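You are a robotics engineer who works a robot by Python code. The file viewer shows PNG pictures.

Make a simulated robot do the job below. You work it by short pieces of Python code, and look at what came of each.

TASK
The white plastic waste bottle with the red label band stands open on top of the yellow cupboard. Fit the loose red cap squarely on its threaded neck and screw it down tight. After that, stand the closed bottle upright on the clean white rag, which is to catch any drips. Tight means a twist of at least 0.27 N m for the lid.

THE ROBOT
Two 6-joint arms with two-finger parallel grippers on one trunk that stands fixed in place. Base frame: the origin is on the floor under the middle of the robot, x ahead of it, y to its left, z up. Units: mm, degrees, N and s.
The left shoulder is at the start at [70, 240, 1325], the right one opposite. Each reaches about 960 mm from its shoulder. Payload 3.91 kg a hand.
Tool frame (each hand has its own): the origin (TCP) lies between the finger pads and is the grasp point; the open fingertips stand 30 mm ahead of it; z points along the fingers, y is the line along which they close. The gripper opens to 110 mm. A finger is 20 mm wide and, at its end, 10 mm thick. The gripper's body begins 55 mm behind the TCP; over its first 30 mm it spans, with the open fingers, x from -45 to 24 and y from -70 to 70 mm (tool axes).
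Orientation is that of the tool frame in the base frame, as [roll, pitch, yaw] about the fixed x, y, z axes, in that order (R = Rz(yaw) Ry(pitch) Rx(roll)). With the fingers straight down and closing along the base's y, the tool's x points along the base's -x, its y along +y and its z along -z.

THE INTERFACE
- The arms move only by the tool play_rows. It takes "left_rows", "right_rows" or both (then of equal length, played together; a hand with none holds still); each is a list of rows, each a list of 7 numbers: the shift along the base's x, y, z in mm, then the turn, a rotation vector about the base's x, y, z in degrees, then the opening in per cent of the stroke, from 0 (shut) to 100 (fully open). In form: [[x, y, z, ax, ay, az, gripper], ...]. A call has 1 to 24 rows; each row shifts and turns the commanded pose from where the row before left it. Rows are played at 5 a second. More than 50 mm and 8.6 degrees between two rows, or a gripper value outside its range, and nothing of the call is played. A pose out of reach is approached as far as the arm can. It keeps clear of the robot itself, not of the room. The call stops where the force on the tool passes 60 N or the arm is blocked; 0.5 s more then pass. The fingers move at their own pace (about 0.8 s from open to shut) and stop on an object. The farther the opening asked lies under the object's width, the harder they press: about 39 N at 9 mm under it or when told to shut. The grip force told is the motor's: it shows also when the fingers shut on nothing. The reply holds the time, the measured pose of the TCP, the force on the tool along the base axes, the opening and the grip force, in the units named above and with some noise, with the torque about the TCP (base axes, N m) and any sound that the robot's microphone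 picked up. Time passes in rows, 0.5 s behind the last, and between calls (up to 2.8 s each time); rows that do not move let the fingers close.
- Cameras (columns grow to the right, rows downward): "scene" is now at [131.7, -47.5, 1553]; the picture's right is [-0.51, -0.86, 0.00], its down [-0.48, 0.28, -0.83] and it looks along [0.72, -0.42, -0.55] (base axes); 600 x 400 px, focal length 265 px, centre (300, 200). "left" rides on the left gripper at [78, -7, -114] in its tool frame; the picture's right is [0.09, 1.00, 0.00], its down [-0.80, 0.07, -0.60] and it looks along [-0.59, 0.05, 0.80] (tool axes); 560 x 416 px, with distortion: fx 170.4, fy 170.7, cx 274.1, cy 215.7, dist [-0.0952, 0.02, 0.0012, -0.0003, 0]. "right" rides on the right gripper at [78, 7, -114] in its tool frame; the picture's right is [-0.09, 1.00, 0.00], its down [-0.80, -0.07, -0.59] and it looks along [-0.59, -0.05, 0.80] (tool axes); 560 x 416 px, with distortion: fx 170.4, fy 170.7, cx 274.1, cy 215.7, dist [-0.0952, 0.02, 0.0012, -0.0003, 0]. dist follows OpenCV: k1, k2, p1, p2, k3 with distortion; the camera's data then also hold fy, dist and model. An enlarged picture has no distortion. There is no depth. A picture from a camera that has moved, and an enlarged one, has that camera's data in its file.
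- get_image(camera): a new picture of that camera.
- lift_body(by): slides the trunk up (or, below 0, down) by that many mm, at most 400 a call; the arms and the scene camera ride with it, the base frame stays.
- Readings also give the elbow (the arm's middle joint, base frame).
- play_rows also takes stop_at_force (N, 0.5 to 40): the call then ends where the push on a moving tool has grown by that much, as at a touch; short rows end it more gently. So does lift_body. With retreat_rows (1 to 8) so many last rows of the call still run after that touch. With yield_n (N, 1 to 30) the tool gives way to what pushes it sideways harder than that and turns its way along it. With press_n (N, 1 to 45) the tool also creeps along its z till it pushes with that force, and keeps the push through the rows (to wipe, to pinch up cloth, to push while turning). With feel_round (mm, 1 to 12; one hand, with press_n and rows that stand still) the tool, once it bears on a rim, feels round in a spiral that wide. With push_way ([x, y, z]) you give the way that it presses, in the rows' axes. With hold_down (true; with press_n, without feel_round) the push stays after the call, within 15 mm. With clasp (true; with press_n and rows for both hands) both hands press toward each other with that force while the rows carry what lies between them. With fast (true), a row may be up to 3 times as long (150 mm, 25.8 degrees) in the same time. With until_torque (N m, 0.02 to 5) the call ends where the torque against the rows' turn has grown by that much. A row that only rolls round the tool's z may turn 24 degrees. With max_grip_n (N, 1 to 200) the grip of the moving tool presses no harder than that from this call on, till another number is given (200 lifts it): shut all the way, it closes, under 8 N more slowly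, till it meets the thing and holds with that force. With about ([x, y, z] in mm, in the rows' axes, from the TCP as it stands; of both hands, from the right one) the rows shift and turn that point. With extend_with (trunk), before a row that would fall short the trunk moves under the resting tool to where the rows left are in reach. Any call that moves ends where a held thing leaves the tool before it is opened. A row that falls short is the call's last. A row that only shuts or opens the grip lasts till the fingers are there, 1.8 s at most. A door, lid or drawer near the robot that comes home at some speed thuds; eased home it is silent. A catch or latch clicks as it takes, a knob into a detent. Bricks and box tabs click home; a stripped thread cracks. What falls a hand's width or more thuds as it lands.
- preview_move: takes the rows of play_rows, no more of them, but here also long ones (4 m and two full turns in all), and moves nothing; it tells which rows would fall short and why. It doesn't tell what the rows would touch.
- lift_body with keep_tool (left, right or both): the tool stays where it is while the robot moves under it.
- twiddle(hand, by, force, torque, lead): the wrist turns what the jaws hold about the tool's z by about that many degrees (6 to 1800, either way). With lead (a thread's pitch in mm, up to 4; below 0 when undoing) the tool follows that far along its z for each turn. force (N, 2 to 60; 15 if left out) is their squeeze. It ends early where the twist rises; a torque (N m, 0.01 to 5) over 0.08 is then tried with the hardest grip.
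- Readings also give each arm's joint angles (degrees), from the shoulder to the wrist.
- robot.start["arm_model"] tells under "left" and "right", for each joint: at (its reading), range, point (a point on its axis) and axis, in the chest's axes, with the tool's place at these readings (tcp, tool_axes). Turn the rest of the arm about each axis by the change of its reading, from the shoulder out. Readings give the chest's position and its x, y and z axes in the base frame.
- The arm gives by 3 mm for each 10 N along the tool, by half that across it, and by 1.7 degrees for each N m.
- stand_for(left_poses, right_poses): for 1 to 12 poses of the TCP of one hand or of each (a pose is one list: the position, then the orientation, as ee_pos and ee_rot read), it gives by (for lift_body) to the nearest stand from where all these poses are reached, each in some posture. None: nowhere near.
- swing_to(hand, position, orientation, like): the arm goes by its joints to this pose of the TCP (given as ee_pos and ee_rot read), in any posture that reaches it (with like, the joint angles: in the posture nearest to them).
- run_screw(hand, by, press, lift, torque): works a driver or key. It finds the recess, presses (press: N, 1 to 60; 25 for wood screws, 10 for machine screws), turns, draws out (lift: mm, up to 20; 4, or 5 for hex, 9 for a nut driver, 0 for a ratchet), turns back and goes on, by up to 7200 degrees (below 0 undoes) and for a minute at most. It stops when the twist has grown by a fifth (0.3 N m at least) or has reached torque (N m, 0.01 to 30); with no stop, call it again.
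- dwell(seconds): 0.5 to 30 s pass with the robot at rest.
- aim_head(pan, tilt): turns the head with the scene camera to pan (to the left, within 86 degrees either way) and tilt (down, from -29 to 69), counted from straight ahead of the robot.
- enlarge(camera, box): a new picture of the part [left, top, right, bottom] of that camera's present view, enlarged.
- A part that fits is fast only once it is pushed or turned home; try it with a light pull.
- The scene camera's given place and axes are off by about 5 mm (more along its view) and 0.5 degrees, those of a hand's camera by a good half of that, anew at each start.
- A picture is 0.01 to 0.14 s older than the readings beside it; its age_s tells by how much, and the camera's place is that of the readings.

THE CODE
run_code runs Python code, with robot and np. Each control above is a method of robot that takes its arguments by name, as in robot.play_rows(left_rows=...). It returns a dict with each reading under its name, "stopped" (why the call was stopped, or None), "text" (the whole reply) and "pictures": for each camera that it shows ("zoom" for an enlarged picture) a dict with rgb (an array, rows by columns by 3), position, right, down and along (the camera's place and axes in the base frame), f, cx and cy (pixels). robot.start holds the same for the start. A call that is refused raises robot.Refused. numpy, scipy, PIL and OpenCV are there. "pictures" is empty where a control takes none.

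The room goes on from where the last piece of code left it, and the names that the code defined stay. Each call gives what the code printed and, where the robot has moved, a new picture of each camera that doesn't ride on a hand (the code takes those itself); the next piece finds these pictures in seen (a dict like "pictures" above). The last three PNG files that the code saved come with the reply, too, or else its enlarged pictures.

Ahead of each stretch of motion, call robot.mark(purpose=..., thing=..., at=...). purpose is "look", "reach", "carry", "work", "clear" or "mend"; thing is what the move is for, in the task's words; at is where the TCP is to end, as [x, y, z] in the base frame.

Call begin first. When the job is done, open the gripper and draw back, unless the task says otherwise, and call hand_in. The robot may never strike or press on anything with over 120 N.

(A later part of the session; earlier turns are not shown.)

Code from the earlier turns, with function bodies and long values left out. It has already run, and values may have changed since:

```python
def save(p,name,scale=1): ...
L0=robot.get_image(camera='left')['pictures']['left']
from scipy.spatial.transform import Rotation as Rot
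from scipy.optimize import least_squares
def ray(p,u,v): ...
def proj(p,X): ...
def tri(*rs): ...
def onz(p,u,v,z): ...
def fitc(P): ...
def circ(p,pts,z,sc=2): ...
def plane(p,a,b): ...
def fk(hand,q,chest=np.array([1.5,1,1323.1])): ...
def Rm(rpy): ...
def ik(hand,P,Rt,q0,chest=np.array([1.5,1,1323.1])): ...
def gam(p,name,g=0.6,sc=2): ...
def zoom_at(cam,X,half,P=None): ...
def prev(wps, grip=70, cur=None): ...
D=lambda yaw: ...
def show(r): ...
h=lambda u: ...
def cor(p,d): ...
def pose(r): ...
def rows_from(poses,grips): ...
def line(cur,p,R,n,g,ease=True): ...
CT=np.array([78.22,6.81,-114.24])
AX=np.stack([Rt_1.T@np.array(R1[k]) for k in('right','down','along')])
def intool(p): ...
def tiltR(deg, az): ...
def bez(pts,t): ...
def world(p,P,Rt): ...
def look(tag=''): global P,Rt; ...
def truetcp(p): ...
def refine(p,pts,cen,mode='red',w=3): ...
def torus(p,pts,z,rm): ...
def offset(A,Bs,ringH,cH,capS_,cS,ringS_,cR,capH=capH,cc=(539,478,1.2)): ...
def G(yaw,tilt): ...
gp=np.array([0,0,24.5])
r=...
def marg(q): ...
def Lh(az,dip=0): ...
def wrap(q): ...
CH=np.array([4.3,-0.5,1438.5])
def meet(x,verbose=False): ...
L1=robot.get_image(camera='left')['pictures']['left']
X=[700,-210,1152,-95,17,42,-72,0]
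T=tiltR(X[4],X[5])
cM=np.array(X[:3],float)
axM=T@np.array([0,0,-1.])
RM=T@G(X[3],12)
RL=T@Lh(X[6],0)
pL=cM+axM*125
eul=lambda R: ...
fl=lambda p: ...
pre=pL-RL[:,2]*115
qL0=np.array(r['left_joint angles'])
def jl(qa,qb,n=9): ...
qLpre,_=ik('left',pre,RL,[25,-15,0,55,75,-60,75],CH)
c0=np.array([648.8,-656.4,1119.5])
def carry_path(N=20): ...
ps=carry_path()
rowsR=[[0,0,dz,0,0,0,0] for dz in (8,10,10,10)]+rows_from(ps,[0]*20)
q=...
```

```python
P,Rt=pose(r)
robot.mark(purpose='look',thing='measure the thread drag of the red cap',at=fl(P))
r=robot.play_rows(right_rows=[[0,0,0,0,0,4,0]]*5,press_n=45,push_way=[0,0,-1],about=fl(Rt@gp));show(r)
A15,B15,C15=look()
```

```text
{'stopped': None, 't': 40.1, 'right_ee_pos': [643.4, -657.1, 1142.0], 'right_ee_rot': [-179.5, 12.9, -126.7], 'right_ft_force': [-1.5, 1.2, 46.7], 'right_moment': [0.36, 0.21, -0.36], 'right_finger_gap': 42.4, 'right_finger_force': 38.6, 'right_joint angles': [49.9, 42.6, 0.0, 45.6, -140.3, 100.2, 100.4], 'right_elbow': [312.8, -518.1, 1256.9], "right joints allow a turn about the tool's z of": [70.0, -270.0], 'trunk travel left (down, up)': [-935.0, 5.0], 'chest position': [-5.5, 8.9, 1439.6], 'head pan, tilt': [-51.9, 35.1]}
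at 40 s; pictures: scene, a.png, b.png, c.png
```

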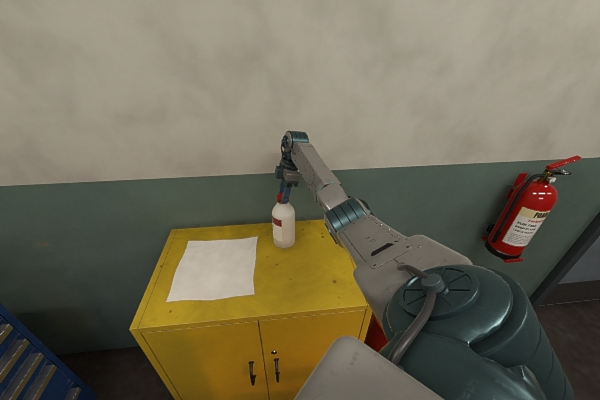

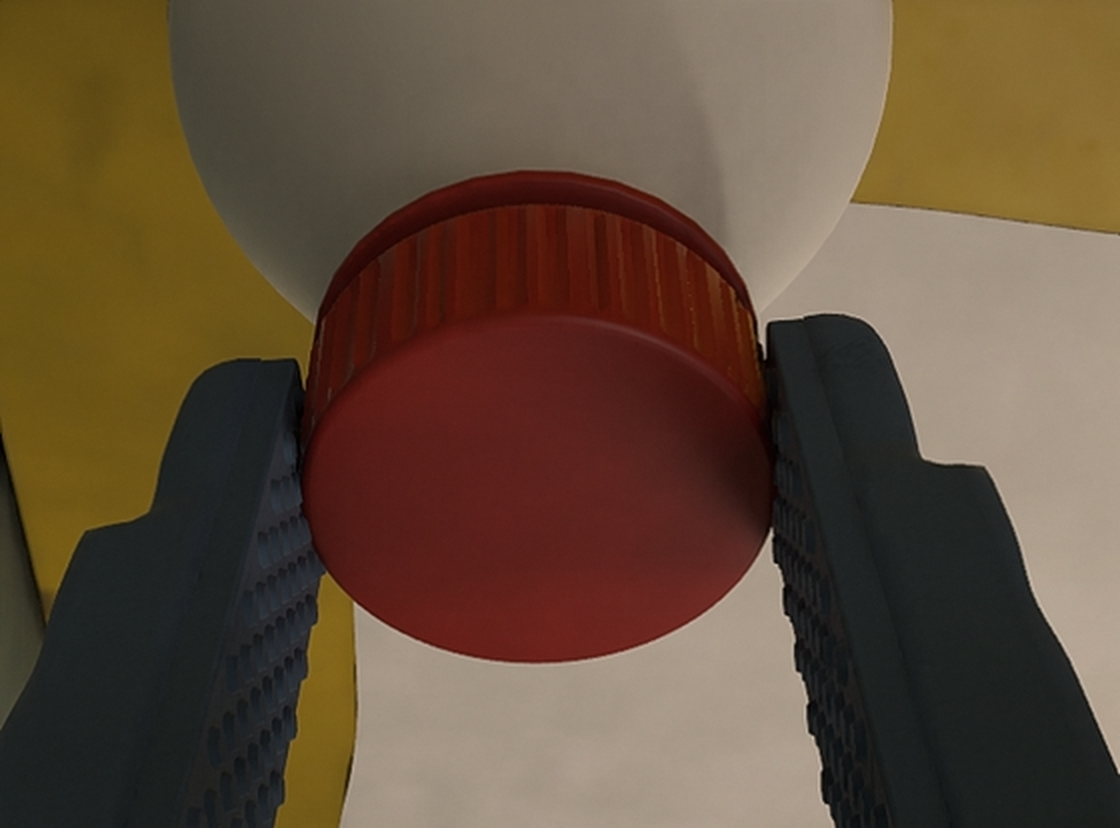

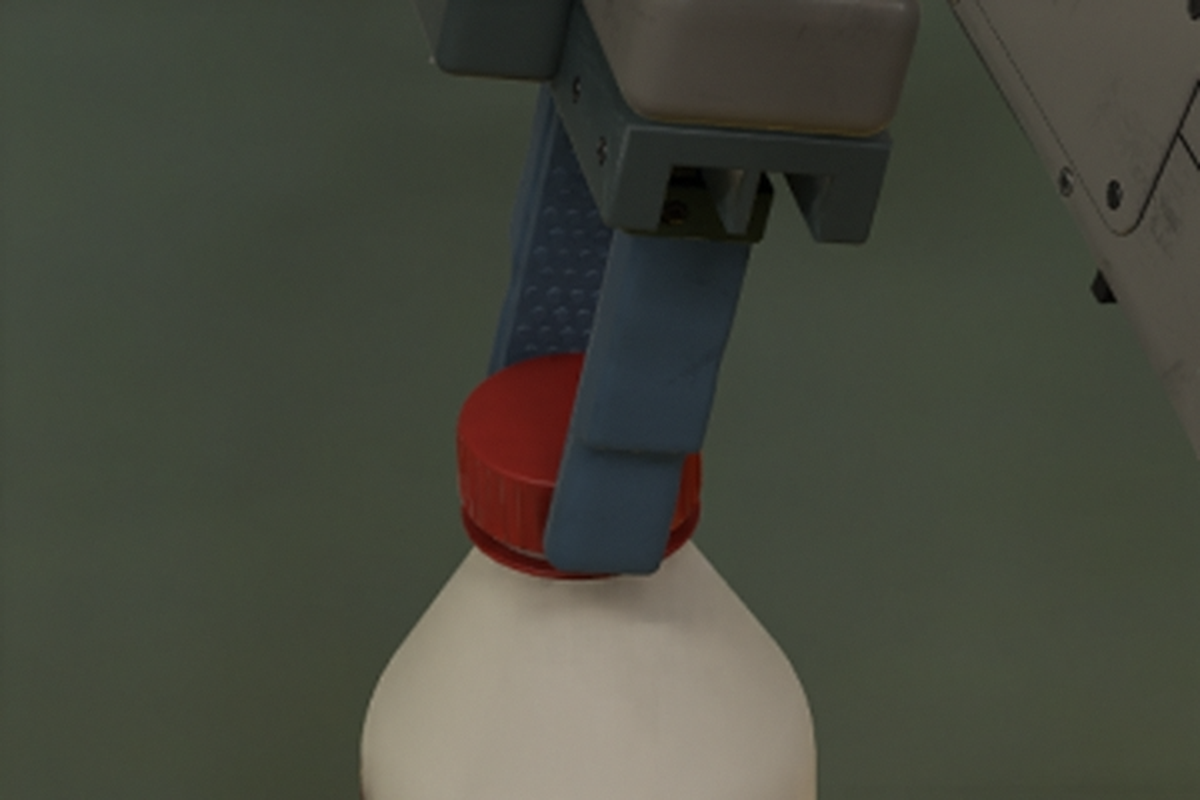

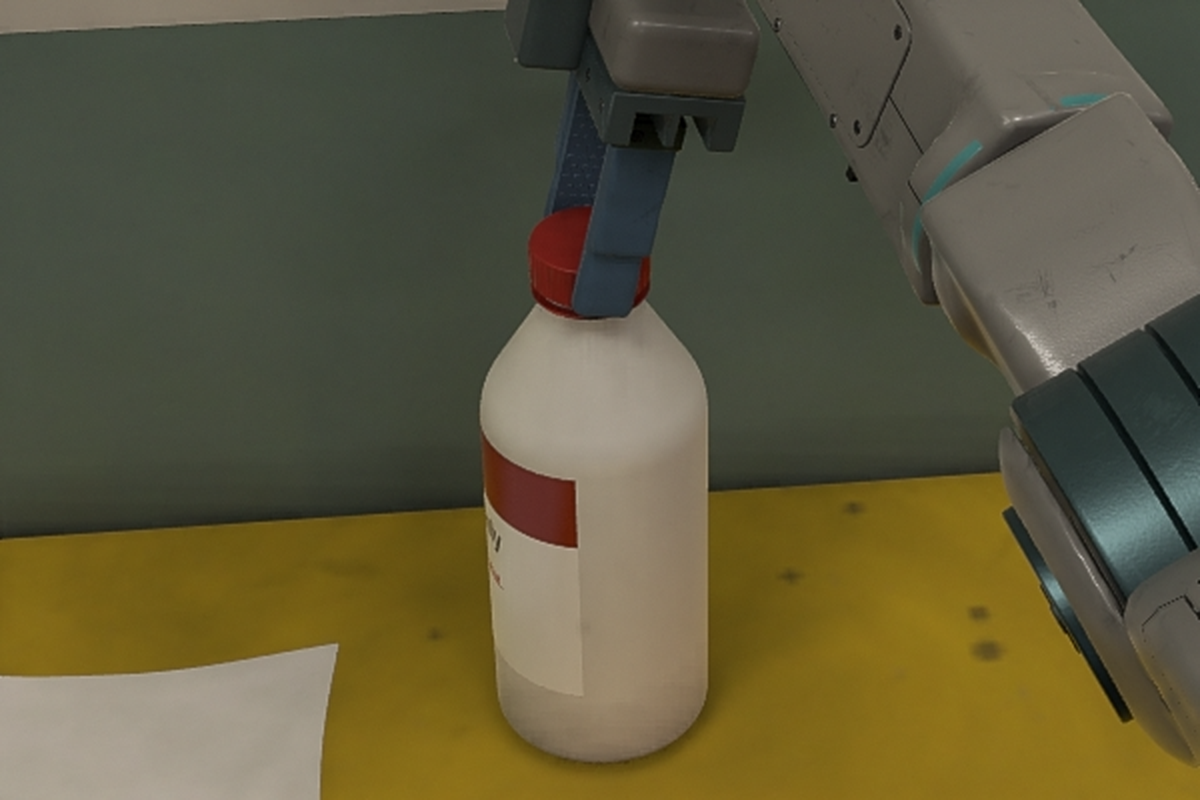

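```python
def setup(X,gd=135):
    T=tiltR(X[4],X[5]);cM=np.array(X[:3],float);axM=T@np.array([0,0,-1.]);RM=T@G(X[3],12);RL=T@Lh(X[6],X[7]);pL=cM+axM*gd
    return T,cM,axM,RM,RL,pL
for X in ([720,-110,1155,-95,18,65,-75,0],[720,-80,1155,-95,18,65,-75,0],[720,-50,1155,-95,18,65,-72,0],[720,-20,1155,-95,18,65,-70,0],[740,-50,1170,-95,18,65,-72,0],[740,-20,1170,-95,18,65,-70,0]):
    T,cM,axM,RM,RL,pL=setup(X);print(X)
    for dy in (0,-30):
        R=T@G(X[3]+dy,12);q,e=ik('right',cM-R@gp,R,[50,5,0,65,-155,105,100],CH)
        print('  R',q,round(e,1),robot.stand_for(right_poses=[fl(cM-R@gp)+eul(R)])['text'])
    for b in (-20,0,110):
        p=pL-RL[:,2]*b;q,e=ik('left',p,RL,qLpre,CH)
        print('  L',b,p,q,round(e,1),robot.stand_for(left_poses=[fl(p)+eul(RL)])['text'])
```

```text
[720, -110, 1155, -95, 18, 65, -75, 0]
  R [  44.93   -3.22   -0.     77.59 -152.62  110.11  108.86] 0.0 by: 0.0
  R [  42.19   -4.4    -0.     82.75 -157.06  107.16  138.2 ] 0.0 by: 0.0
  L -20 [ 743.12  -90.83 1021.87] [ 40.01 -12.67  -0.    39.46  69.65 -62.34  74.44] 0.0 by: -300.0
  L 0 [ 737.63  -72.19 1026.61] [ 37.76 -11.45  -0.    44.61  68.96 -64.53  77.04] 0.0 by: -300.0
  L 110 [ 707.42   30.32 1052.65] [ 30.03  -3.16   0.    63.4   71.82 -73.59  86.16] 0.0 by: -200.0
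[720, -80, 1155, -95, 18, 65, -75, 0]
  R [  45.03   -6.59   -0.     77.06 -155.73  109.4   109.38] 0.0 by: 0.0
  R [  42.28   -7.98   -0.     82.14 -160.52  106.49  138.47] 0.0 by: 0.0
  L -20 [ 743.12  -60.83 1021.87] [ 38.83 -10.33  -0.    42.28  70.55 -64.72  75.45] 0.0 by: -300.0
  L 0 [ 737.63  -42.19 1026.61] [ 36.89  -9.    -0.    46.8   70.32 -66.69  77.71] 0.0 by: -300.0
  L 110 [ 707.42   60.32 1052.65] [ 29.95  -0.25  -0.    63.65  74.49 -74.89  85.94] 0.0 by: -200.0
[720, -50, 1155, -95, 18, 65, -72, 0]
  R [  45.22   -9.89   -0.     76.15 -158.78  108.43  109.85] 0.0 by: 0.0
  R [  42.43  -11.47   -0.     81.16 -163.9   105.54  138.73] 0.0 by: 0.0
  L -20 [ 744.11  -30.56 1022.09] [ 36.29  -8.23  -0.    46.96  71.83 -64.19  76.74] 0.0 by: -300.0
  L 0 [ 737.63  -12.19 1026.61] [ 34.49  -6.83   0.    51.05  71.87 -65.95  78.78] 0.0 by: -300.0
  L 110 [ 701.97   88.86 1051.47] [ 27.57   2.36  -0.    66.88  76.93 -73.12  86.47] 0.0 by: -100.0
[720, -20, 1155, -95, 18, 65, -70, 0]
  R [  45.49  -13.09   -0.     74.87 -161.72  107.19  110.34] 0.0 by: 0.0
  R [  42.65  -14.86    0.     79.81 -167.15  104.3   139.05] 0.0 by: 0.0
  L -20 [ 744.76   -0.36 1022.24] [ 34.68  -5.91   0.    49.94  73.53 -64.26  77.44] 0.0 by: -300.0
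  L 0 [ 737.63   17.81 1026.61] [ 32.98  -4.44  -0.    53.71  73.8  -65.83  79.32] 0.0 by: -300.0
  L 110 [ 698.4   117.72 1050.64] [ 26.13   5.16  -0.    68.52  79.68 -72.12  86.43] 0.0 by: -100.0
[740, -50, 1170, -95, 18, 65, -72, 0]
  R [  48.99   -9.37   -0.     71.47 -158.08  107.36  109.93] 0.0 by: 0.0
  R [  46.12  -10.87    0.     76.8  -163.08  104.67  139.1 ] 0.0 by: 0.0
  L -20 [ 764.11  -30.56 1037.09] [ 40.13  -8.01  -0.    42.69  72.55 -63.83  76.32] 0.0 by: -300.0
  L 0 [ 757.63  -12.19 1041.61] [ 38.15  -6.65   0.    47.17  72.36 -65.68  78.61] 0.0 by: -300.0
  L 110 [ 721.97   88.86 1066.47] [ 30.88   2.3   -0.    63.95  76.7  -73.3   86.83] 0.0 by: -200.0
[740, -20, 1170, -95, 18, 65, -70, 0]
  R [  49.33  -12.42    0.     70.14 -160.74  106.06  110.61] 0.0 by: 0.0
  R [  46.41  -14.08    0.     75.43 -166.05  103.4   139.62] 0.0 by: 0.0
  L -20 [ 764.76   -0.36 1037.24] [ 38.36  -5.76  -0.    46.01  73.99 -64.02  77.21] 0.0 by: -300.0
  L 0 [ 757.63   17.81 1041.61] [ 36.53  -4.33   0.    50.1   74.07 -65.67  79.28] 0.0 by: -300.0
  L 110 [ 718.4   117.72 1065.64] [ 29.41   5.02  -0.    65.74  79.29 -72.42  86.89] 0.0 by: -200.0
at 40 s; pictures: scene
```

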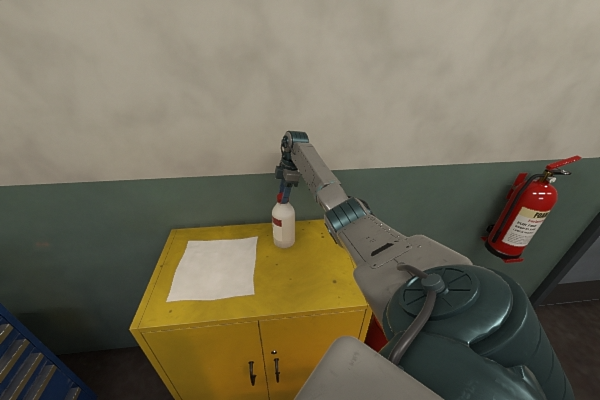

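```python
def prevL(wps,grip=100):
    P,R=np.array([451.3,378,1327.9]),Rm([179.8,-0.2,180]);rows=[]
    for p,Rt_ in wps:
        rows.append([*(np.array(p)-P),*np.degrees(Rot.from_matrix(Rt_@R.T).as_rotvec()),grip]);P,R=np.array(p,float),Rt_
    return robot.preview_move(left_rows=np.array(rows).tolist())['text']
X=[720,-110,1155,-95,18,65,-75,0]
T,cM,axM,RM,RL,pL=setup(X)
M=np.diag([1,-1,1.])
for b in (0,110):
    p=pL-RL[:,2]*b
    print(b,prevL([(p,RL)]))
    print('  mirrored right',robot.stand_for(right_poses=[fl(M@p)+eul(M@RL@M)])['text'])
    print('  camera below',robot.stand_for(left_poses=[fl(p)+eul(RL@np.diag([-1,-1,1]))])['text'])
for az in (-30,-45,-60,-75,-90):
    print(az,[(dip,robot.stand_for(left_poses=[fl(pL)+eul(T@Lh(az,dip))])['text'],ik('left',pL,T@Lh(az,dip),qLpre,CH)[0].round()) for dip in (0,25)])
```

```text
0 left hand would fall short: row 1 (row 1: joint 2 at its end (1 is at the shoulder); short by 597.0 mm and 112.0 degrees; another posture of the arm reaches the last pose; with extend_with the robot looks for a place from which the rows are in reach)
  mirrored right by: -300.0
  camera below by: -300.0
110 left hand would fall short: row 1 (row 1: joint 2 at its end (1 is at the shoulder); short by 493.0 mm and 111.0 degrees; another posture of the arm reaches the last pose; with extend_with the robot looks for a place from which the rows are in reach)
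  mirrored right by: -200.0
  camera below by: -200.0
-30 [(0, 'by: -800.0', array([ 20., -21.,   0.,  62.,  82., -20.,  59.])), (25, 'by: None', array([ 21., -27.,  -0.,  70.,  -2., -31., 135.]))]
-45 [(0, 'by: -600.0', array([ 24., -17.,   0.,  61.,  69., -36.,  75.])), (25, 'by: -700.0', array([ 25., -23.,   0.,  69.,  15., -45., 119.]))]
-60 [(0, 'by: -400.0', array([ 30., -14.,   0.,  56.,  68., -51.,  79.])), (25, 'by: -400.0', array([ 30., -19.,   0.,  65.,  26., -57., 108.]))]
-75 [(0, 'by: -300.0', array([ 38., -11.,  -0.,  45.,  69., -65.,  77.])), (25, 'by: -300.0', array([ 37., -16.,   0.,  56.,  33., -69., 100.]))]
-90 [(0, 'by: -300.0', array([ 51., -10.,   0.,  21.,  71., -75.,  68.])), (25, 'by: -200.0', array([ 46., -14.,  -0.,  42.,  38., -77.,  90.]))]
at 40 s; pictures: scene
```

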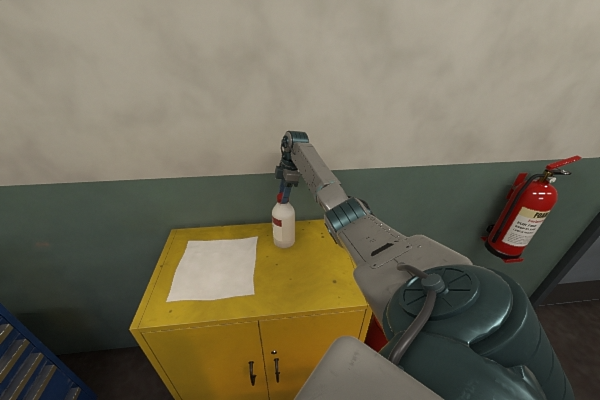

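```python
for y in (-260,-235,-210,-185,-160,-135):
    X=[705,y,1155,-95,17,48,-72,0]
    T,cM,axM,RM,RL,pL=setup(X,130)
    for b in (0,110):
        p=pL-RL[:,2]*b;print(y,b,ik('left',p,RL,qLpre,CH)[0].round(),prevL([(p,RL)]).split('degrees;')[-1][:70])
```

```text
-260 0 [ 48. -23.  -0.  18.  81. -48.  55.]  the last pose is in reach with the trunk moved by -750.0 mm; with ext
-260 110 [ 29. -18.  -0.  57.  66. -61.  77.]  the last pose is in reach with the trunk moved by -500.0 mm; with ext
-235 0 [ 44. -21.  -0.  28.  76. -51.  61.]  the last pose is in reach with the trunk moved by -700.0 mm; with ext
-235 110 [ 28. -16.  -0.  59.  67. -63.  78.]  the last pose is in reach with the trunk moved by -400.0 mm; with ext
-210 0 [ 41. -20.  -0.  34.  74. -53.  65.]  the last pose is in reach with the trunk moved by -650.0 mm; with ext
-210 110 [ 28. -14.  -0.  61.  69. -65.  79.]  another posture of the arm reaches the last pose; with extend_with th
-185 0 [ 39. -18.   0.  38.  73. -56.  67.]  another posture of the arm reaches the last pose; with extend_with th
-185 110 [ 27. -11.   0.  63.  71. -66.  79.]  another posture of the arm reaches the last pose; with extend_with th
-160 0 [ 37. -16.   0.  42.  73. -58.  69.]  another posture of the arm reaches the last pose; with extend_with th
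-160 110 [ 27.  -9.   0.  64.  72. -67.  80.]  another posture of the arm reaches the last pose; with extend_with th
-135 0 [ 36. -14.  -0.  45.  73. -60.  70.]  another posture of the arm reaches the last pose; with extend_with th
-135 110 [ 27.  -7.  -0.  65.  74. -69.  80.]  another posture of the arm reaches the last pose; with extend_with th
at 40 s; pictures: scene
```

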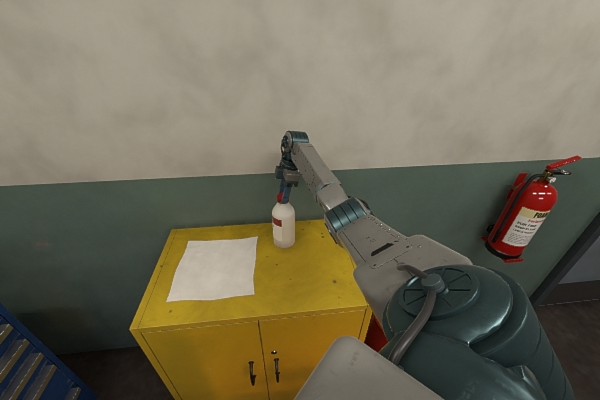

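```python
X=[705,-160,1155,-95,17,48,-72,0]
T,cM,axM,RM,RL,pL=setup(X,130)
for pm in ([650,110,1080],[620,190,1100],[590,240,1120]):
    qm,e=ik('left',np.array(pm,float),RL,[20,10,0,80,85,-70,85],CH);print(pm,qm,e);jl(qL0,qm,7)
P,Rt=pose(r)
def carry_path(N=20):
    ts=np.linspace(0,1,N+1);ts=ts*ts*(3-2*ts);out=[]
    a=c0+[0,0,20]
    for t in ts:
        c=bez([a,a+[60,120,22],cM+[15,-160,2],cM],t);R=tiltR(17*t,48)@G(-126.2+(X[3]+126.2)*t,12.1);out.append((c-R@gp,R))
    return out
ps=carry_path();q=r['right_joint angles']
for p,R in ps[::4]:
    q,e=ik('right',p,R,q,CH);print(p,q,round(marg(q),1))
rowsR=[[0,0,dz,0,0,0,0] for dz in (8,10,10,10)]+rows_from(ps,[0]*20)
print(robot.preview_move(right_rows=rowsR)['text'],np.abs(np.array(rowsR)).max(0))
```

```text
[650, 110, 1080] [ 19.97   5.57  -0.    80.23  83.33 -73.94  88.55] 4.831690603168681e-13
   [ 451.  378. 1328.] [ 194.  479. 1750.] 0
   [ 483.  435. 1326.] [ 135.  591. 1643.] 65
   [ 507.  478. 1288.] [  97.  646. 1495.] 122
   [ 534.  483. 1218.] [  94.  636. 1333.] 169
   [ 573.  426. 1138.] [ 124.  562. 1190.] 183
   [ 618.  298. 1081.] [ 177.  437. 1095.] 133
   [ 650.  110. 1080.] [ 231.  280. 1063.] 0
[620, 190, 1100] [ 16.44  16.29  -0.    85.97  93.41 -74.62  90.87] 8.966977002000164e-14
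   [ 451.  378. 1328.] [ 194.  479. 1750.] 0
   [ 476.  426. 1325.] [ 139.  584. 1653.] 54
   [ 495.  463. 1294.] [ 101.  642. 1519.] 101
   [ 517.  469. 1238.] [  91.  644. 1370.] 138
   [ 547.  430. 1172.] [ 110.  591. 1230.] 145
   [ 585.  336. 1117.] [ 152.  490. 1124.] 104
   [ 620.  190. 1100.] [ 203.  355. 1068.] 0
[590, 240, 1120] [ 12.75  24.74  -0.    90.88 101.53 -73.38  92.2 ] 4.547473508864641e-13
   [ 451.  378. 1328.] [ 194.  479. 1750.] 0
   [ 471.  418. 1324.] [ 143.  578. 1661.] 45
   [ 486.  449. 1297.] [ 106.  637. 1538.] 85
   [ 504.  455. 1250.] [  90.  648. 1399.] 113
   [ 527.  426. 1194.] [ 100.  610. 1264.] 117
   [ 558.  354. 1144.] [ 131.  528. 1153.] 83
   [ 590.  240. 1120.] [ 174.  412. 1081.] 0
[ 645.77 -660.54 1163.46] [  50.75   43.11   -0.     48.69 -140.93  104.1   101.44] 10.9
[ 662.68 -620.86 1169.32] [  50.37   40.49   -0.     52.52 -139.94  105.73  102.52] 9.3
[ 691.16 -506.99 1177.46] [  47.75   32.86   -0.     64.11 -138.04  109.02  106.81] 6.0
[ 705.7  -351.54 1179.41] [  44.75   20.02    0.     76.45 -141.05  111.34  110.21] 3.7
[ 703.96 -221.23 1177.66] [  42.6     6.82    0.     83.03 -148.49  111.71  108.76] 3.3
[ 699.99 -170.19 1176.71] [  41.65    1.16   -0.     84.75 -152.36  111.3   106.91] 3.7
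every row is in reach [ 7.5  39.79 10.    0.75  1.14  2.31  0.  ]
at 40 s; pictures: scene
```

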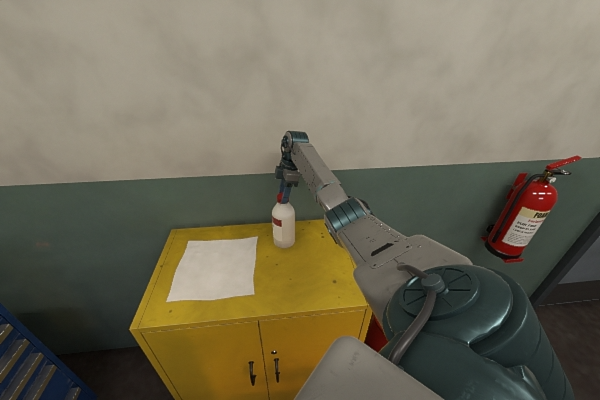

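```python
robot.mark(purpose='carry',thing='closed bottle to the left hand, to hold it for tightening',at=fl(ps[-1][0]))
r=robot.play_rows(right_rows=rowsR);show(r)
def showL(r):print({k:r[k] for k in r if k.startswith('left') or k in('stopped','t')})
if r['stopped'] is None and r['right_finger_gap']>40:
    pm=np.array([650,110,1080.]);qm,e=ik('left',pm,RL,[20,10,0,80,85,-70,85],CH)
    robot.mark(purpose='reach',thing='body of the waste bottle',at=fl(pL))
    try:
        r=robot.swing_to(hand='left',position=fl(pm),orientation=eul(RL),like=fl(qm));showL(r);show(r)
    except robot.Refused as e: print('refused',e)
L2=robot.get_image(camera='left')['pictures']['left'];save(L2,'a.png',2)
ZS16=zoom_at('scene',[700,-110,1090],110);save(ZS16,'b.png',2)
A16=robot.enlarge(camera='right',box=[222,150,332,232])['pictures']['zoom'];save(A16,'c.png',2)
```

```text
{'stopped': None, 't': 46.0, 'right_ee_pos': [699.8, -168.5, 1163.8], 'right_ee_rot': [-169.3, 25.8, -91.8], 'right_ft_force': [-0.1, -0.9, -0.2], 'right_moment': [0.01, 0.02, 0.03], 'right_finger_gap': 42.4, 'right_finger_force': 39.0, 'right_joint angles': [40.8, 1.2, 0.0, 84.6, -152.1, 110.4, 106.8], 'right_elbow': [352.6, -249.5, 1143.3], "right joints allow a turn about the tool's z of": [60.0, -270.0], 'trunk travel left (down, up)': [-935.0, 5.0], 'chest position': [5.1, 1.2, 1440.0], 'head pan, tilt': [-51.9, 35.1]}
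{'stopped': None, 't': 52.8, 'left_ee_pos': [649.0, 109.3, 1078.4], 'left_ee_rot': [-119.9, -73.1, -131.8], 'left_ft_force': [-0.5, -0.3, 0.3], 'left_moment': [-0.03, 0.0, 0.01], 'left_finger_gap': 110.1, 'left_finger_force': 0.1, 'left_joint angles': [19.7, 5.5, 0.0, 80.9, 83.2, -73.7, 88.7], 'left_elbow': [230.4, 279.2, 1062.7]}
{'stopped': None, 't': 52.8, 'right_ee_pos': [699.7, -169.7, 1163.2], 'right_ee_rot': [-169.0, 25.3, -91.6], 'right_ft_force': [-0.3, 1.0, -0.7], 'right_moment': [0.01, 0.0, -0.05], 'right_finger_gap': 42.4, 'right_finger_force': 39.0, 'right_joint angles': [40.7, 1.0, 0.0, 84.9, -152.7, 110.5, 106.5], 'right_elbow': [351.6, -247.5, 1141.7], 'trunk travel left (down, up)': [-935.0, 5.0], 'chest position': [4.4, 1.1, 1439.0], 'head pan, tilt': [-51.9, 35.1]}
at 53 s; pictures: scene, a.png, b.png, c.png
```

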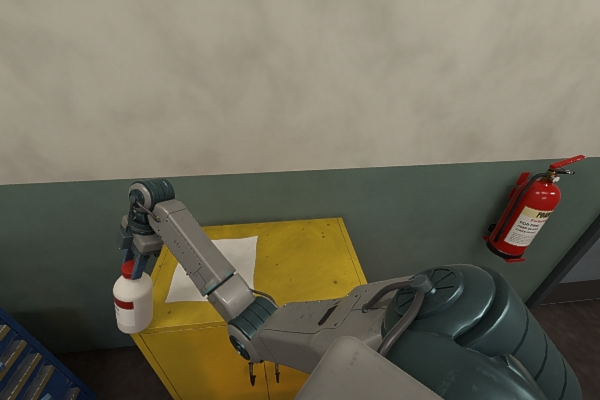

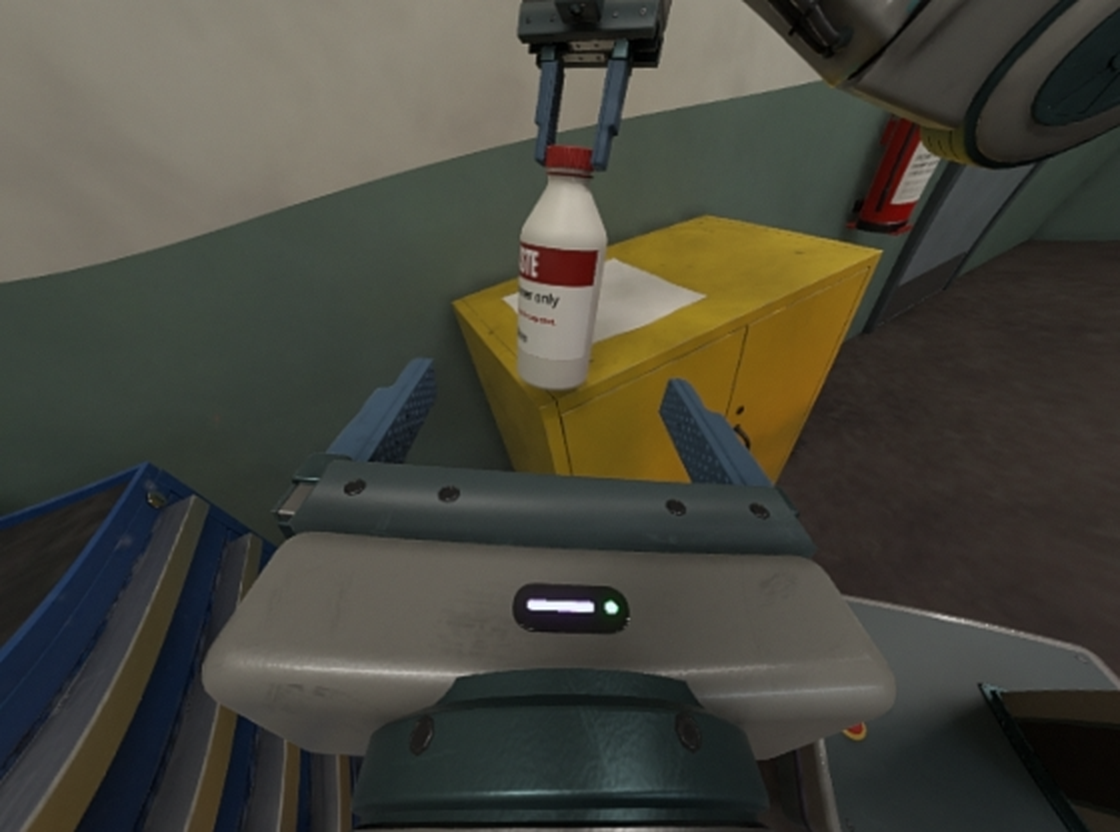

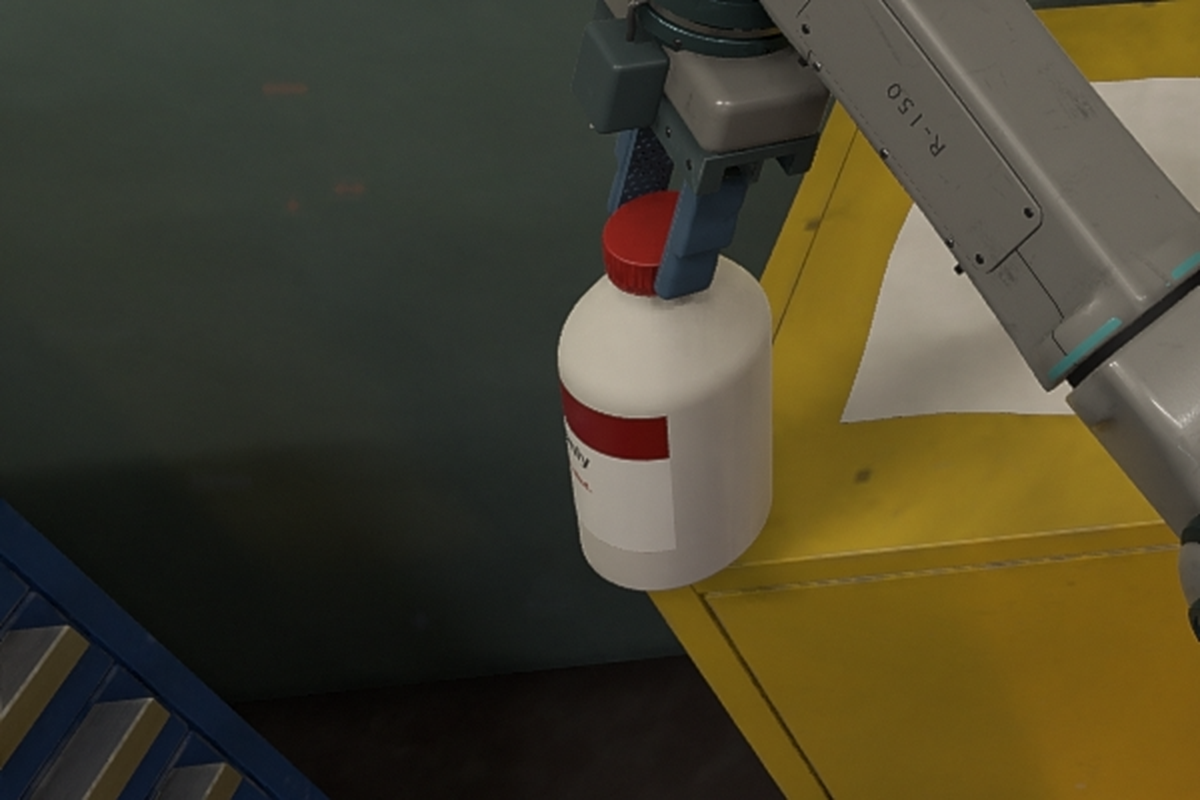

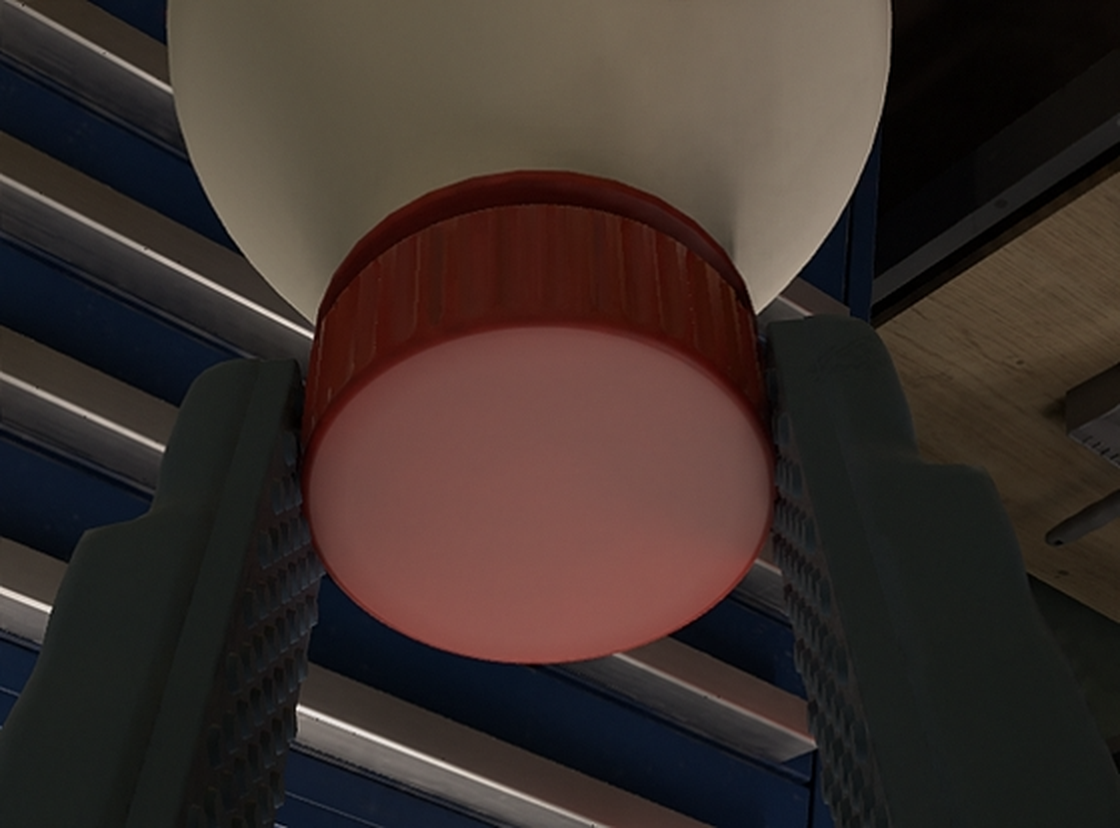

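```python
P,Rt=pose(r)
axT=Rm([179.5,12.2,-128.2]).T@np.array([0,0,-1.])
cM=P+Rt@gp;axM=Rt@axT;print(cM,axM,T@[0,0,-1])
ZL1=zoom_at('left',cM+axM*10,47,L2);ZL2=zoom_at('left',cM+axM*105,100,L2)
save(ZL1,'a.png',2);save(ZL2,'b.png',2)
for d in (0,75,130,200):print(d,proj(ZL2,cM+axM*d)*2+.5)
```

```text
[ 704.66 -159.56 1141.46] [ 0.2   0.21 -0.96] [ 0.2   0.22 -0.96]
0 [[592.78 112.32]]
75 [[567.37 365.22]]
130 [[552.71 511.08]]
200 [[537.49 662.54]]
at 53 s; pictures: a.png, b.png
```

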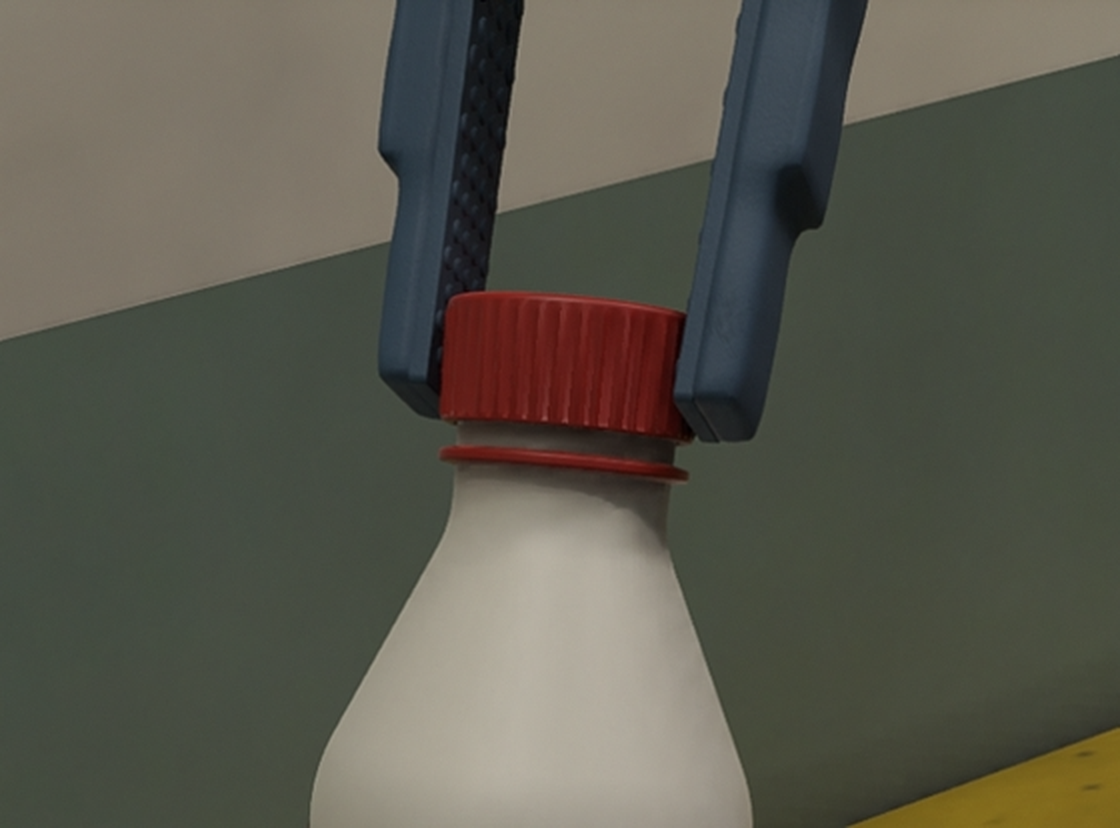

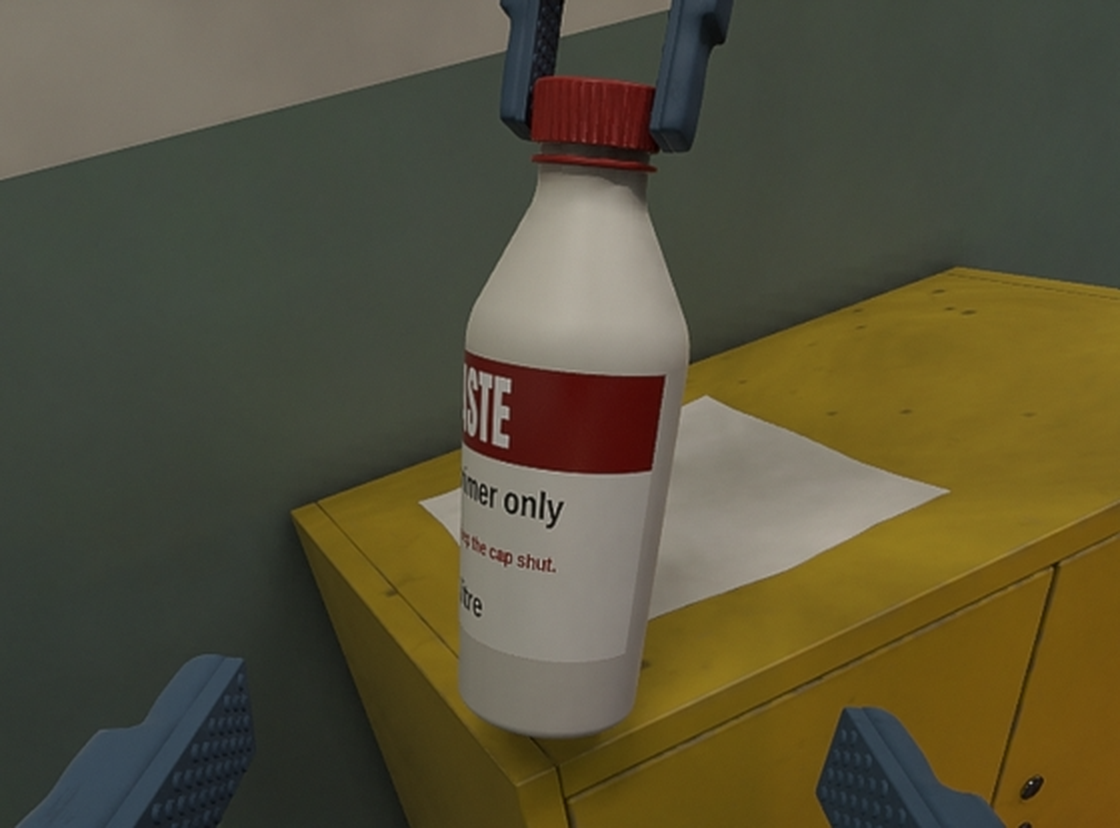

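```python
def poseL(r):return np.array(r['left_ee_pos']),Rm(r['left_ee_rot'])
PL,RLt=poseL(r)
AXL=AX*np.array([[-1,1,-1],[1,-1,1],[1,-1,1]]);print(AXL,np.stack([RLt.T@np.array(ZL2[k]) for k in('right','down','along')]))
CTL=CT*[1,-1,1];dHL=np.zeros(3)
def intoolL(p):
    q=dict(p);q['position']=CTL+dHL;q['right'],q['down'],q['along']=AXL;return q
tipsL=[(243,658),(256,748),(843,708),(817,797)]
zz=min((abs(np.diff(np.array([onz(intoolL(ZL2),h(u),h(v),z)[1] for u,v in tipsL]).reshape(2,2).mean(1))[0]-110.2),z) for z in np.arange(22,38,.1))[1]
Tm=np.mean([onz(intoolL(ZL2),h(u),h(v),zz) for u,v in tipsL],0);dHL=np.array([0,0,30])-Tm;print('dHL',dHL)
for d,uv in [(0,(597,112)),(75,(577,365)),(200,(550,662))]:
    Xt=RLt.T@(cM+axM*d-PL);print(d,Xt,onz(intoolL(ZL2),h(uv[0]),h(uv[1]),Xt[2]))
dy=np.mean([onz(intoolL(ZL2),h(uv[0]),h(uv[1]),(RLt.T@(cM+axM*d-PL))[2])[1]-(RLt.T@(cM+axM*d-PL))[1] for d,uv in [(75,(577,365)),(200,(550,662))]])
pL=cM+axM*120+RL[:,1]*dy-RL[:,2]*8;print(dy,pL)
N=14;ts=np.linspace(0,1,N+1);ts=ts*ts*(3-2*ts)
psL=[(PL,RLt)]+[(bez([PL,pL-RL[:,2]*150,pL-RL[:,2]*70,pL],t),RL) for t in ts[1:]]
rowsL=rows_from(psL,[100]*N)
tx=robot.preview_move(left_rows=rowsL)['text'];print(tx)
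if tx.startswith('every') and abs(dy)<9:
    robot.mark(purpose='reach',thing='body of the waste bottle',at=fl(pL))
    r=robot.play_rows(left_rows=rowsL);showL(r);show(r)
    ZL3=robot.enlarge(camera='left',box=[150,50,400,236])['pictures']['zoom'];save(ZL3,'a.png',2)
    ZS17=zoom_at('scene',[700,-110,1090],110);save(ZS17,'b.png',2)
```

```text
[[ 0.09  1.   -0.  ]
 [-0.8   0.07 -0.59]
 [-0.59  0.05  0.81]] [[ 0.09  1.   -0.  ]
 [-0.8   0.07 -0.59]
 [-0.59  0.05  0.8 ]]
dHL [-0.14 -1.6   2.  ]
0 [107.81   9.57 260.08] [107.22   9.19 260.08]
75 [ 32.82   9.15 260.53] [ 32.94  11.06 260.53]
200 [-92.18   8.45 261.27] [-90.7   12.52 261.27]
2.9883435145407615 [ 723.41 -127.39 1027.12]
every row is in reach
{'stopped': None, 't': 56.5, 'left_ee_pos': [724.8, -127.6, 1029.2], 'left_ee_rot': [-120.3, -73.0, -132.1], 'left_ft_force': [-0.2, 0.5, 0.6], 'left_moment': [-0.02, 0.0, 0.05], 'left_finger_gap': 110.1, 'left_finger_force': 0.1, 'left_joint angles': [35.4, -16.2, 0.0, 45.0, 71.9, -59.0, 70.4], 'left_elbow': [311.3, 124.4, 1130.6], "left joints allow a turn about the tool's z of": [240.0, -100.0]}
{'stopped': None, 't': 56.5, 'right_ee_pos': [699.6, -170.5, 1164.2], 'right_ee_rot': [-169.0, 25.3, -91.6], 'right_ft_force': [-0.6, 0.2, -0.6], 'right_moment': [-0.04, 0.02, -0.01], 'right_finger_gap': 42.4, 'right_finger_force': 39.1, 'right_joint angles': [40.6, 1.0, 0.0, 85.0, -152.7, 110.5, 106.6], 'right_elbow': [351.6, -247.5, 1141.7], 'trunk travel left (down, up)': [-935.0, 5.0], 'chest position': [5.3, -1.7, 1439.2], 'head pan, tilt': [-51.9, 35.1]}
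at 57 s; pictures: scene, a.png, b.png
```

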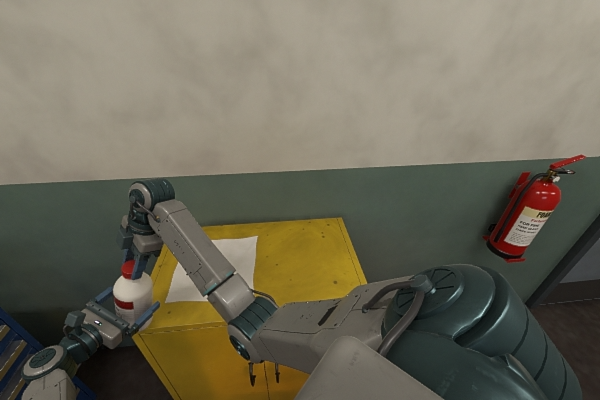

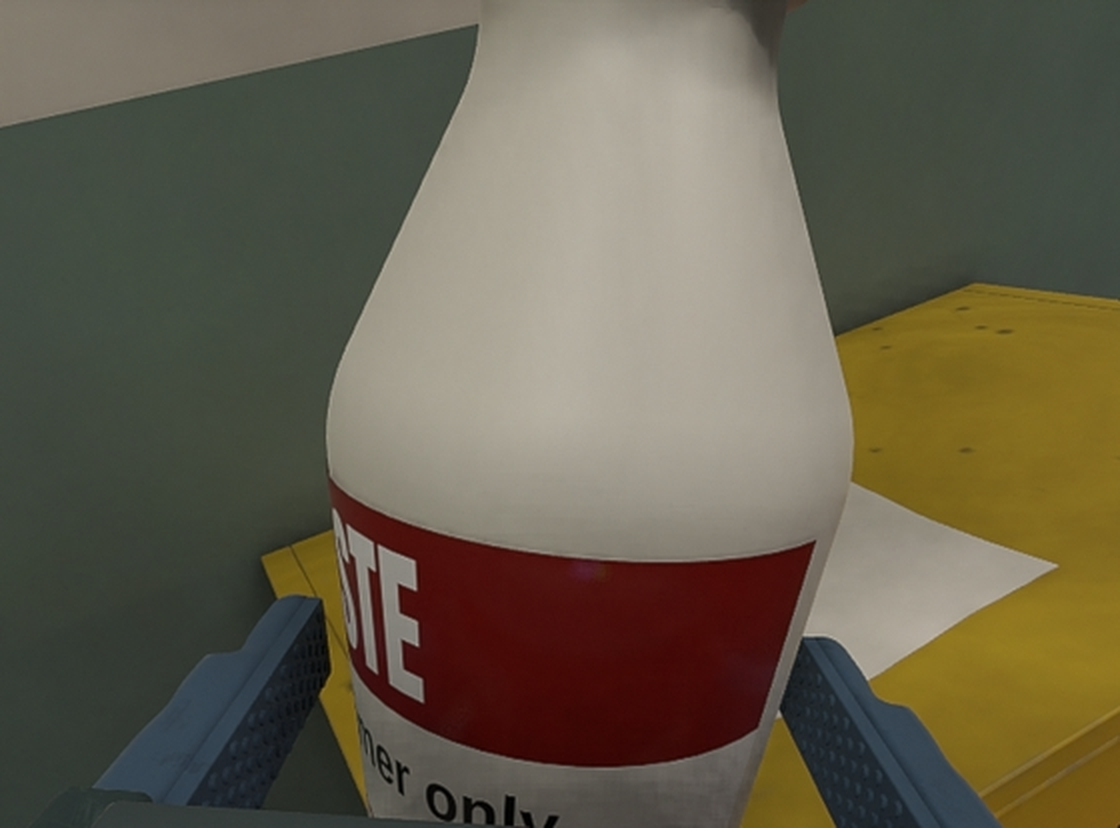

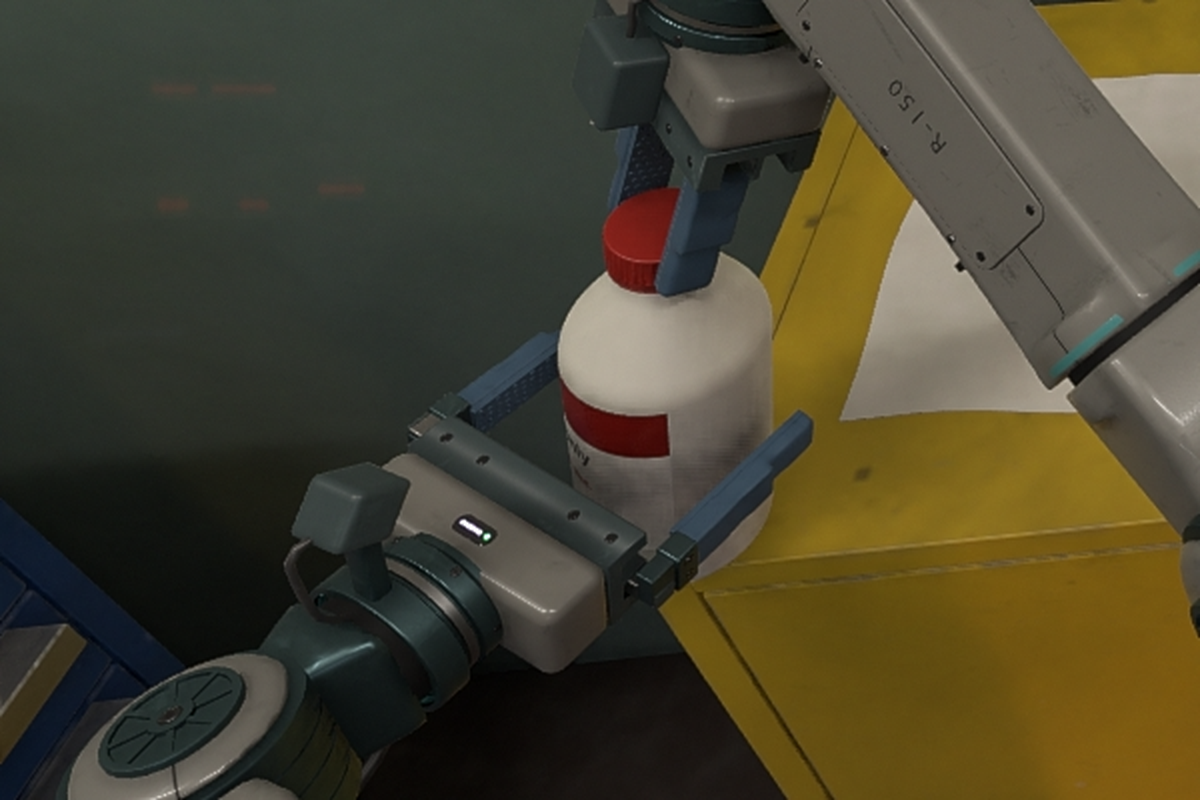

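```python
TL=intoolL(ZL3)
def res(x):
    o_=[]
    for u,v in [(340,580),(352,680),(367,815),(828,555),(803,637),(775,730),(747,820)]:
        o,d=ray(TL,h(u),h(v));d2=d[1:]/np.linalg.norm(d[1:]);w_=x-o[1:];o_.append(abs(d2[0]*w_[1]-d2[1]*w_[0])-42)
    return o_
sol=least_squares(res,[0,8.]);print(sol.x,sol.fun)
assert abs(sol.x[0])<7
robot.mark(purpose='work',thing='hold the bottle body',at=fl(pL))
r=robot.play_rows(left_rows=[[*fl(RL[:,1]*sol.x[0]),0,0,0,88],[0,0,0,0,0,0,0]],max_grip_n=18);showL(r);show(r)
ZL4=robot.enlarge(camera='left',box=[150,0,400,186])['pictures']['zoom'];save(ZL4,'a.png',2)
if 78<r['left_finger_gap']<88 and np.linalg.norm(r['right_ft_force'])<12:
    P,Rt=pose(r);axM=Rt@axT;Rbefore=Rt;RLbefore=poseL(r)[1]
    print('twist before',-np.array(r['right_moment'])@axM)
    robot.mark(purpose='work',thing='screw the red cap tight',at=fl(P))
    r=robot.play_rows(right_rows=[[0,0,0,*fl(axM*1.2),0]]*24,until_torque=0.36,about=fl(Rt@gp));showL(r);show(r)
    P,Rt=pose(r)
    print('twist',-np.array(r['right_moment'])@axM,np.array(r['left_moment'])@axM,'turned',np.degrees(Rot.from_matrix(Rt@Rbefore.T).as_rotvec())@axM)
    ZL5=robot.enlarge(camera='left',box=[150,0,400,186])['pictures']['zoom'];save(ZL5,'b.png',2)
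```

```text
[-0.02  7.9 ] [ 0.21 -0.03 -0.2  -0.71 -0.32  0.25  0.76]
{'stopped': None, 't': 59.1, 'left_ee_pos': [725.8, -128.1, 1028.6], 'left_ee_rot': [-120.8, -73.1, -131.6], 'left_ft_force': [-0.5, 0.5, -0.5], 'left_mean force': [-0.08, -0.05, -0.02], 'left_moment': [-0.03, -0.02, 0.01], 'left_finger_gap': 83.7, 'left_finger_force': 14.9, 'left_joint angles': [35.3, -16.1, 0.0, 45.3, 71.7, -59.1, 70.8], 'left_elbow': [311.3, 127.9, 1127.4], "left joints allow a turn about the tool's z of": [240.0, -100.0]}
{'stopped': None, 't': 59.1, 'right_ee_pos': [699.6, -170.4, 1164.4], 'right_ee_rot': [-169.0, 25.5, -91.6], 'right_ft_force': [-0.6, 0.2, 0.4], 'right_mean force': [0.21, -0.12, -0.76], 'right_moment': [0.0, -0.06, -0.02], 'right_finger_gap': 42.4, 'right_finger_force': 38.8, 'right_joint angles': [40.6, 1.0, 0.0, 85.0, -152.7, 110.4, 106.6], 'right_elbow': [351.6, -247.5, 1141.7], 'trunk travel left (down, up)': [-935.0, 5.0], 'chest position': [5.3, -1.6, 1439.2], 'head pan, tilt': [-51.9, 35.1]}
twist before -0.006144872922883616
{'stopped': 'stopped in row 4 (right hand): the torque grew by the amount asked; the commanded pose is now the measured one', 't': 60.4, 'left_ee_pos': [725.4, -128.4, 1028.9], 'left_ee_rot': [-122.4, -73.1, -130.7], 'left_ft_force': [0.2, -0.8, 0.4], 'left_moment': [-0.01, -0.02, -0.01], 'left_finger_gap': 83.7, 'left_finger_force': 15.2, 'left_joint angles': [35.6, -16.1, 0.0, 45.1, 71.3, -59.7, 71.2], 'left_elbow': [318.5, 126.9, 1128.2]}
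{'stopped': 'stopped in row 4 (right hand): the torque grew by the amount asked; the commanded pose is now the measured one', 't': 60.4, 'right_ee_pos': [698.8, -170.9, 1164.9], 'right_ee_rot': [-169.9, 26.1, -94.4], 'right_ft_force': [0.4, 0.7, -0.7], 'right_moment': [-0.02, 0.0, -0.02], 'right_finger_gap': 42.4, 'right_finger_force': 39.2, 'right_joint angles': [40.4, 1.2, 0.0, 85.4, -152.3, 110.1, 109.4], 'right_elbow': [350.7, -248.6, 1143.3], "right joints allow a turn about the tool's z of": [60.0, -280.0], 'trunk travel left (down, up)': [-935.0, 5.0], 'chest position': [5.3, -1.7, 1439.2], 'head pan, tilt': [-51.9, 35.1], 'stopped in row 4 (right hand)': 'the torque grew by the amount asked; the commanded pose is now the measured one'}
twist -0.015089830224985935 0.0032234165998170543 turned 2.5979973928584505
at 60 s; pictures: scene, a.png, b.png
```

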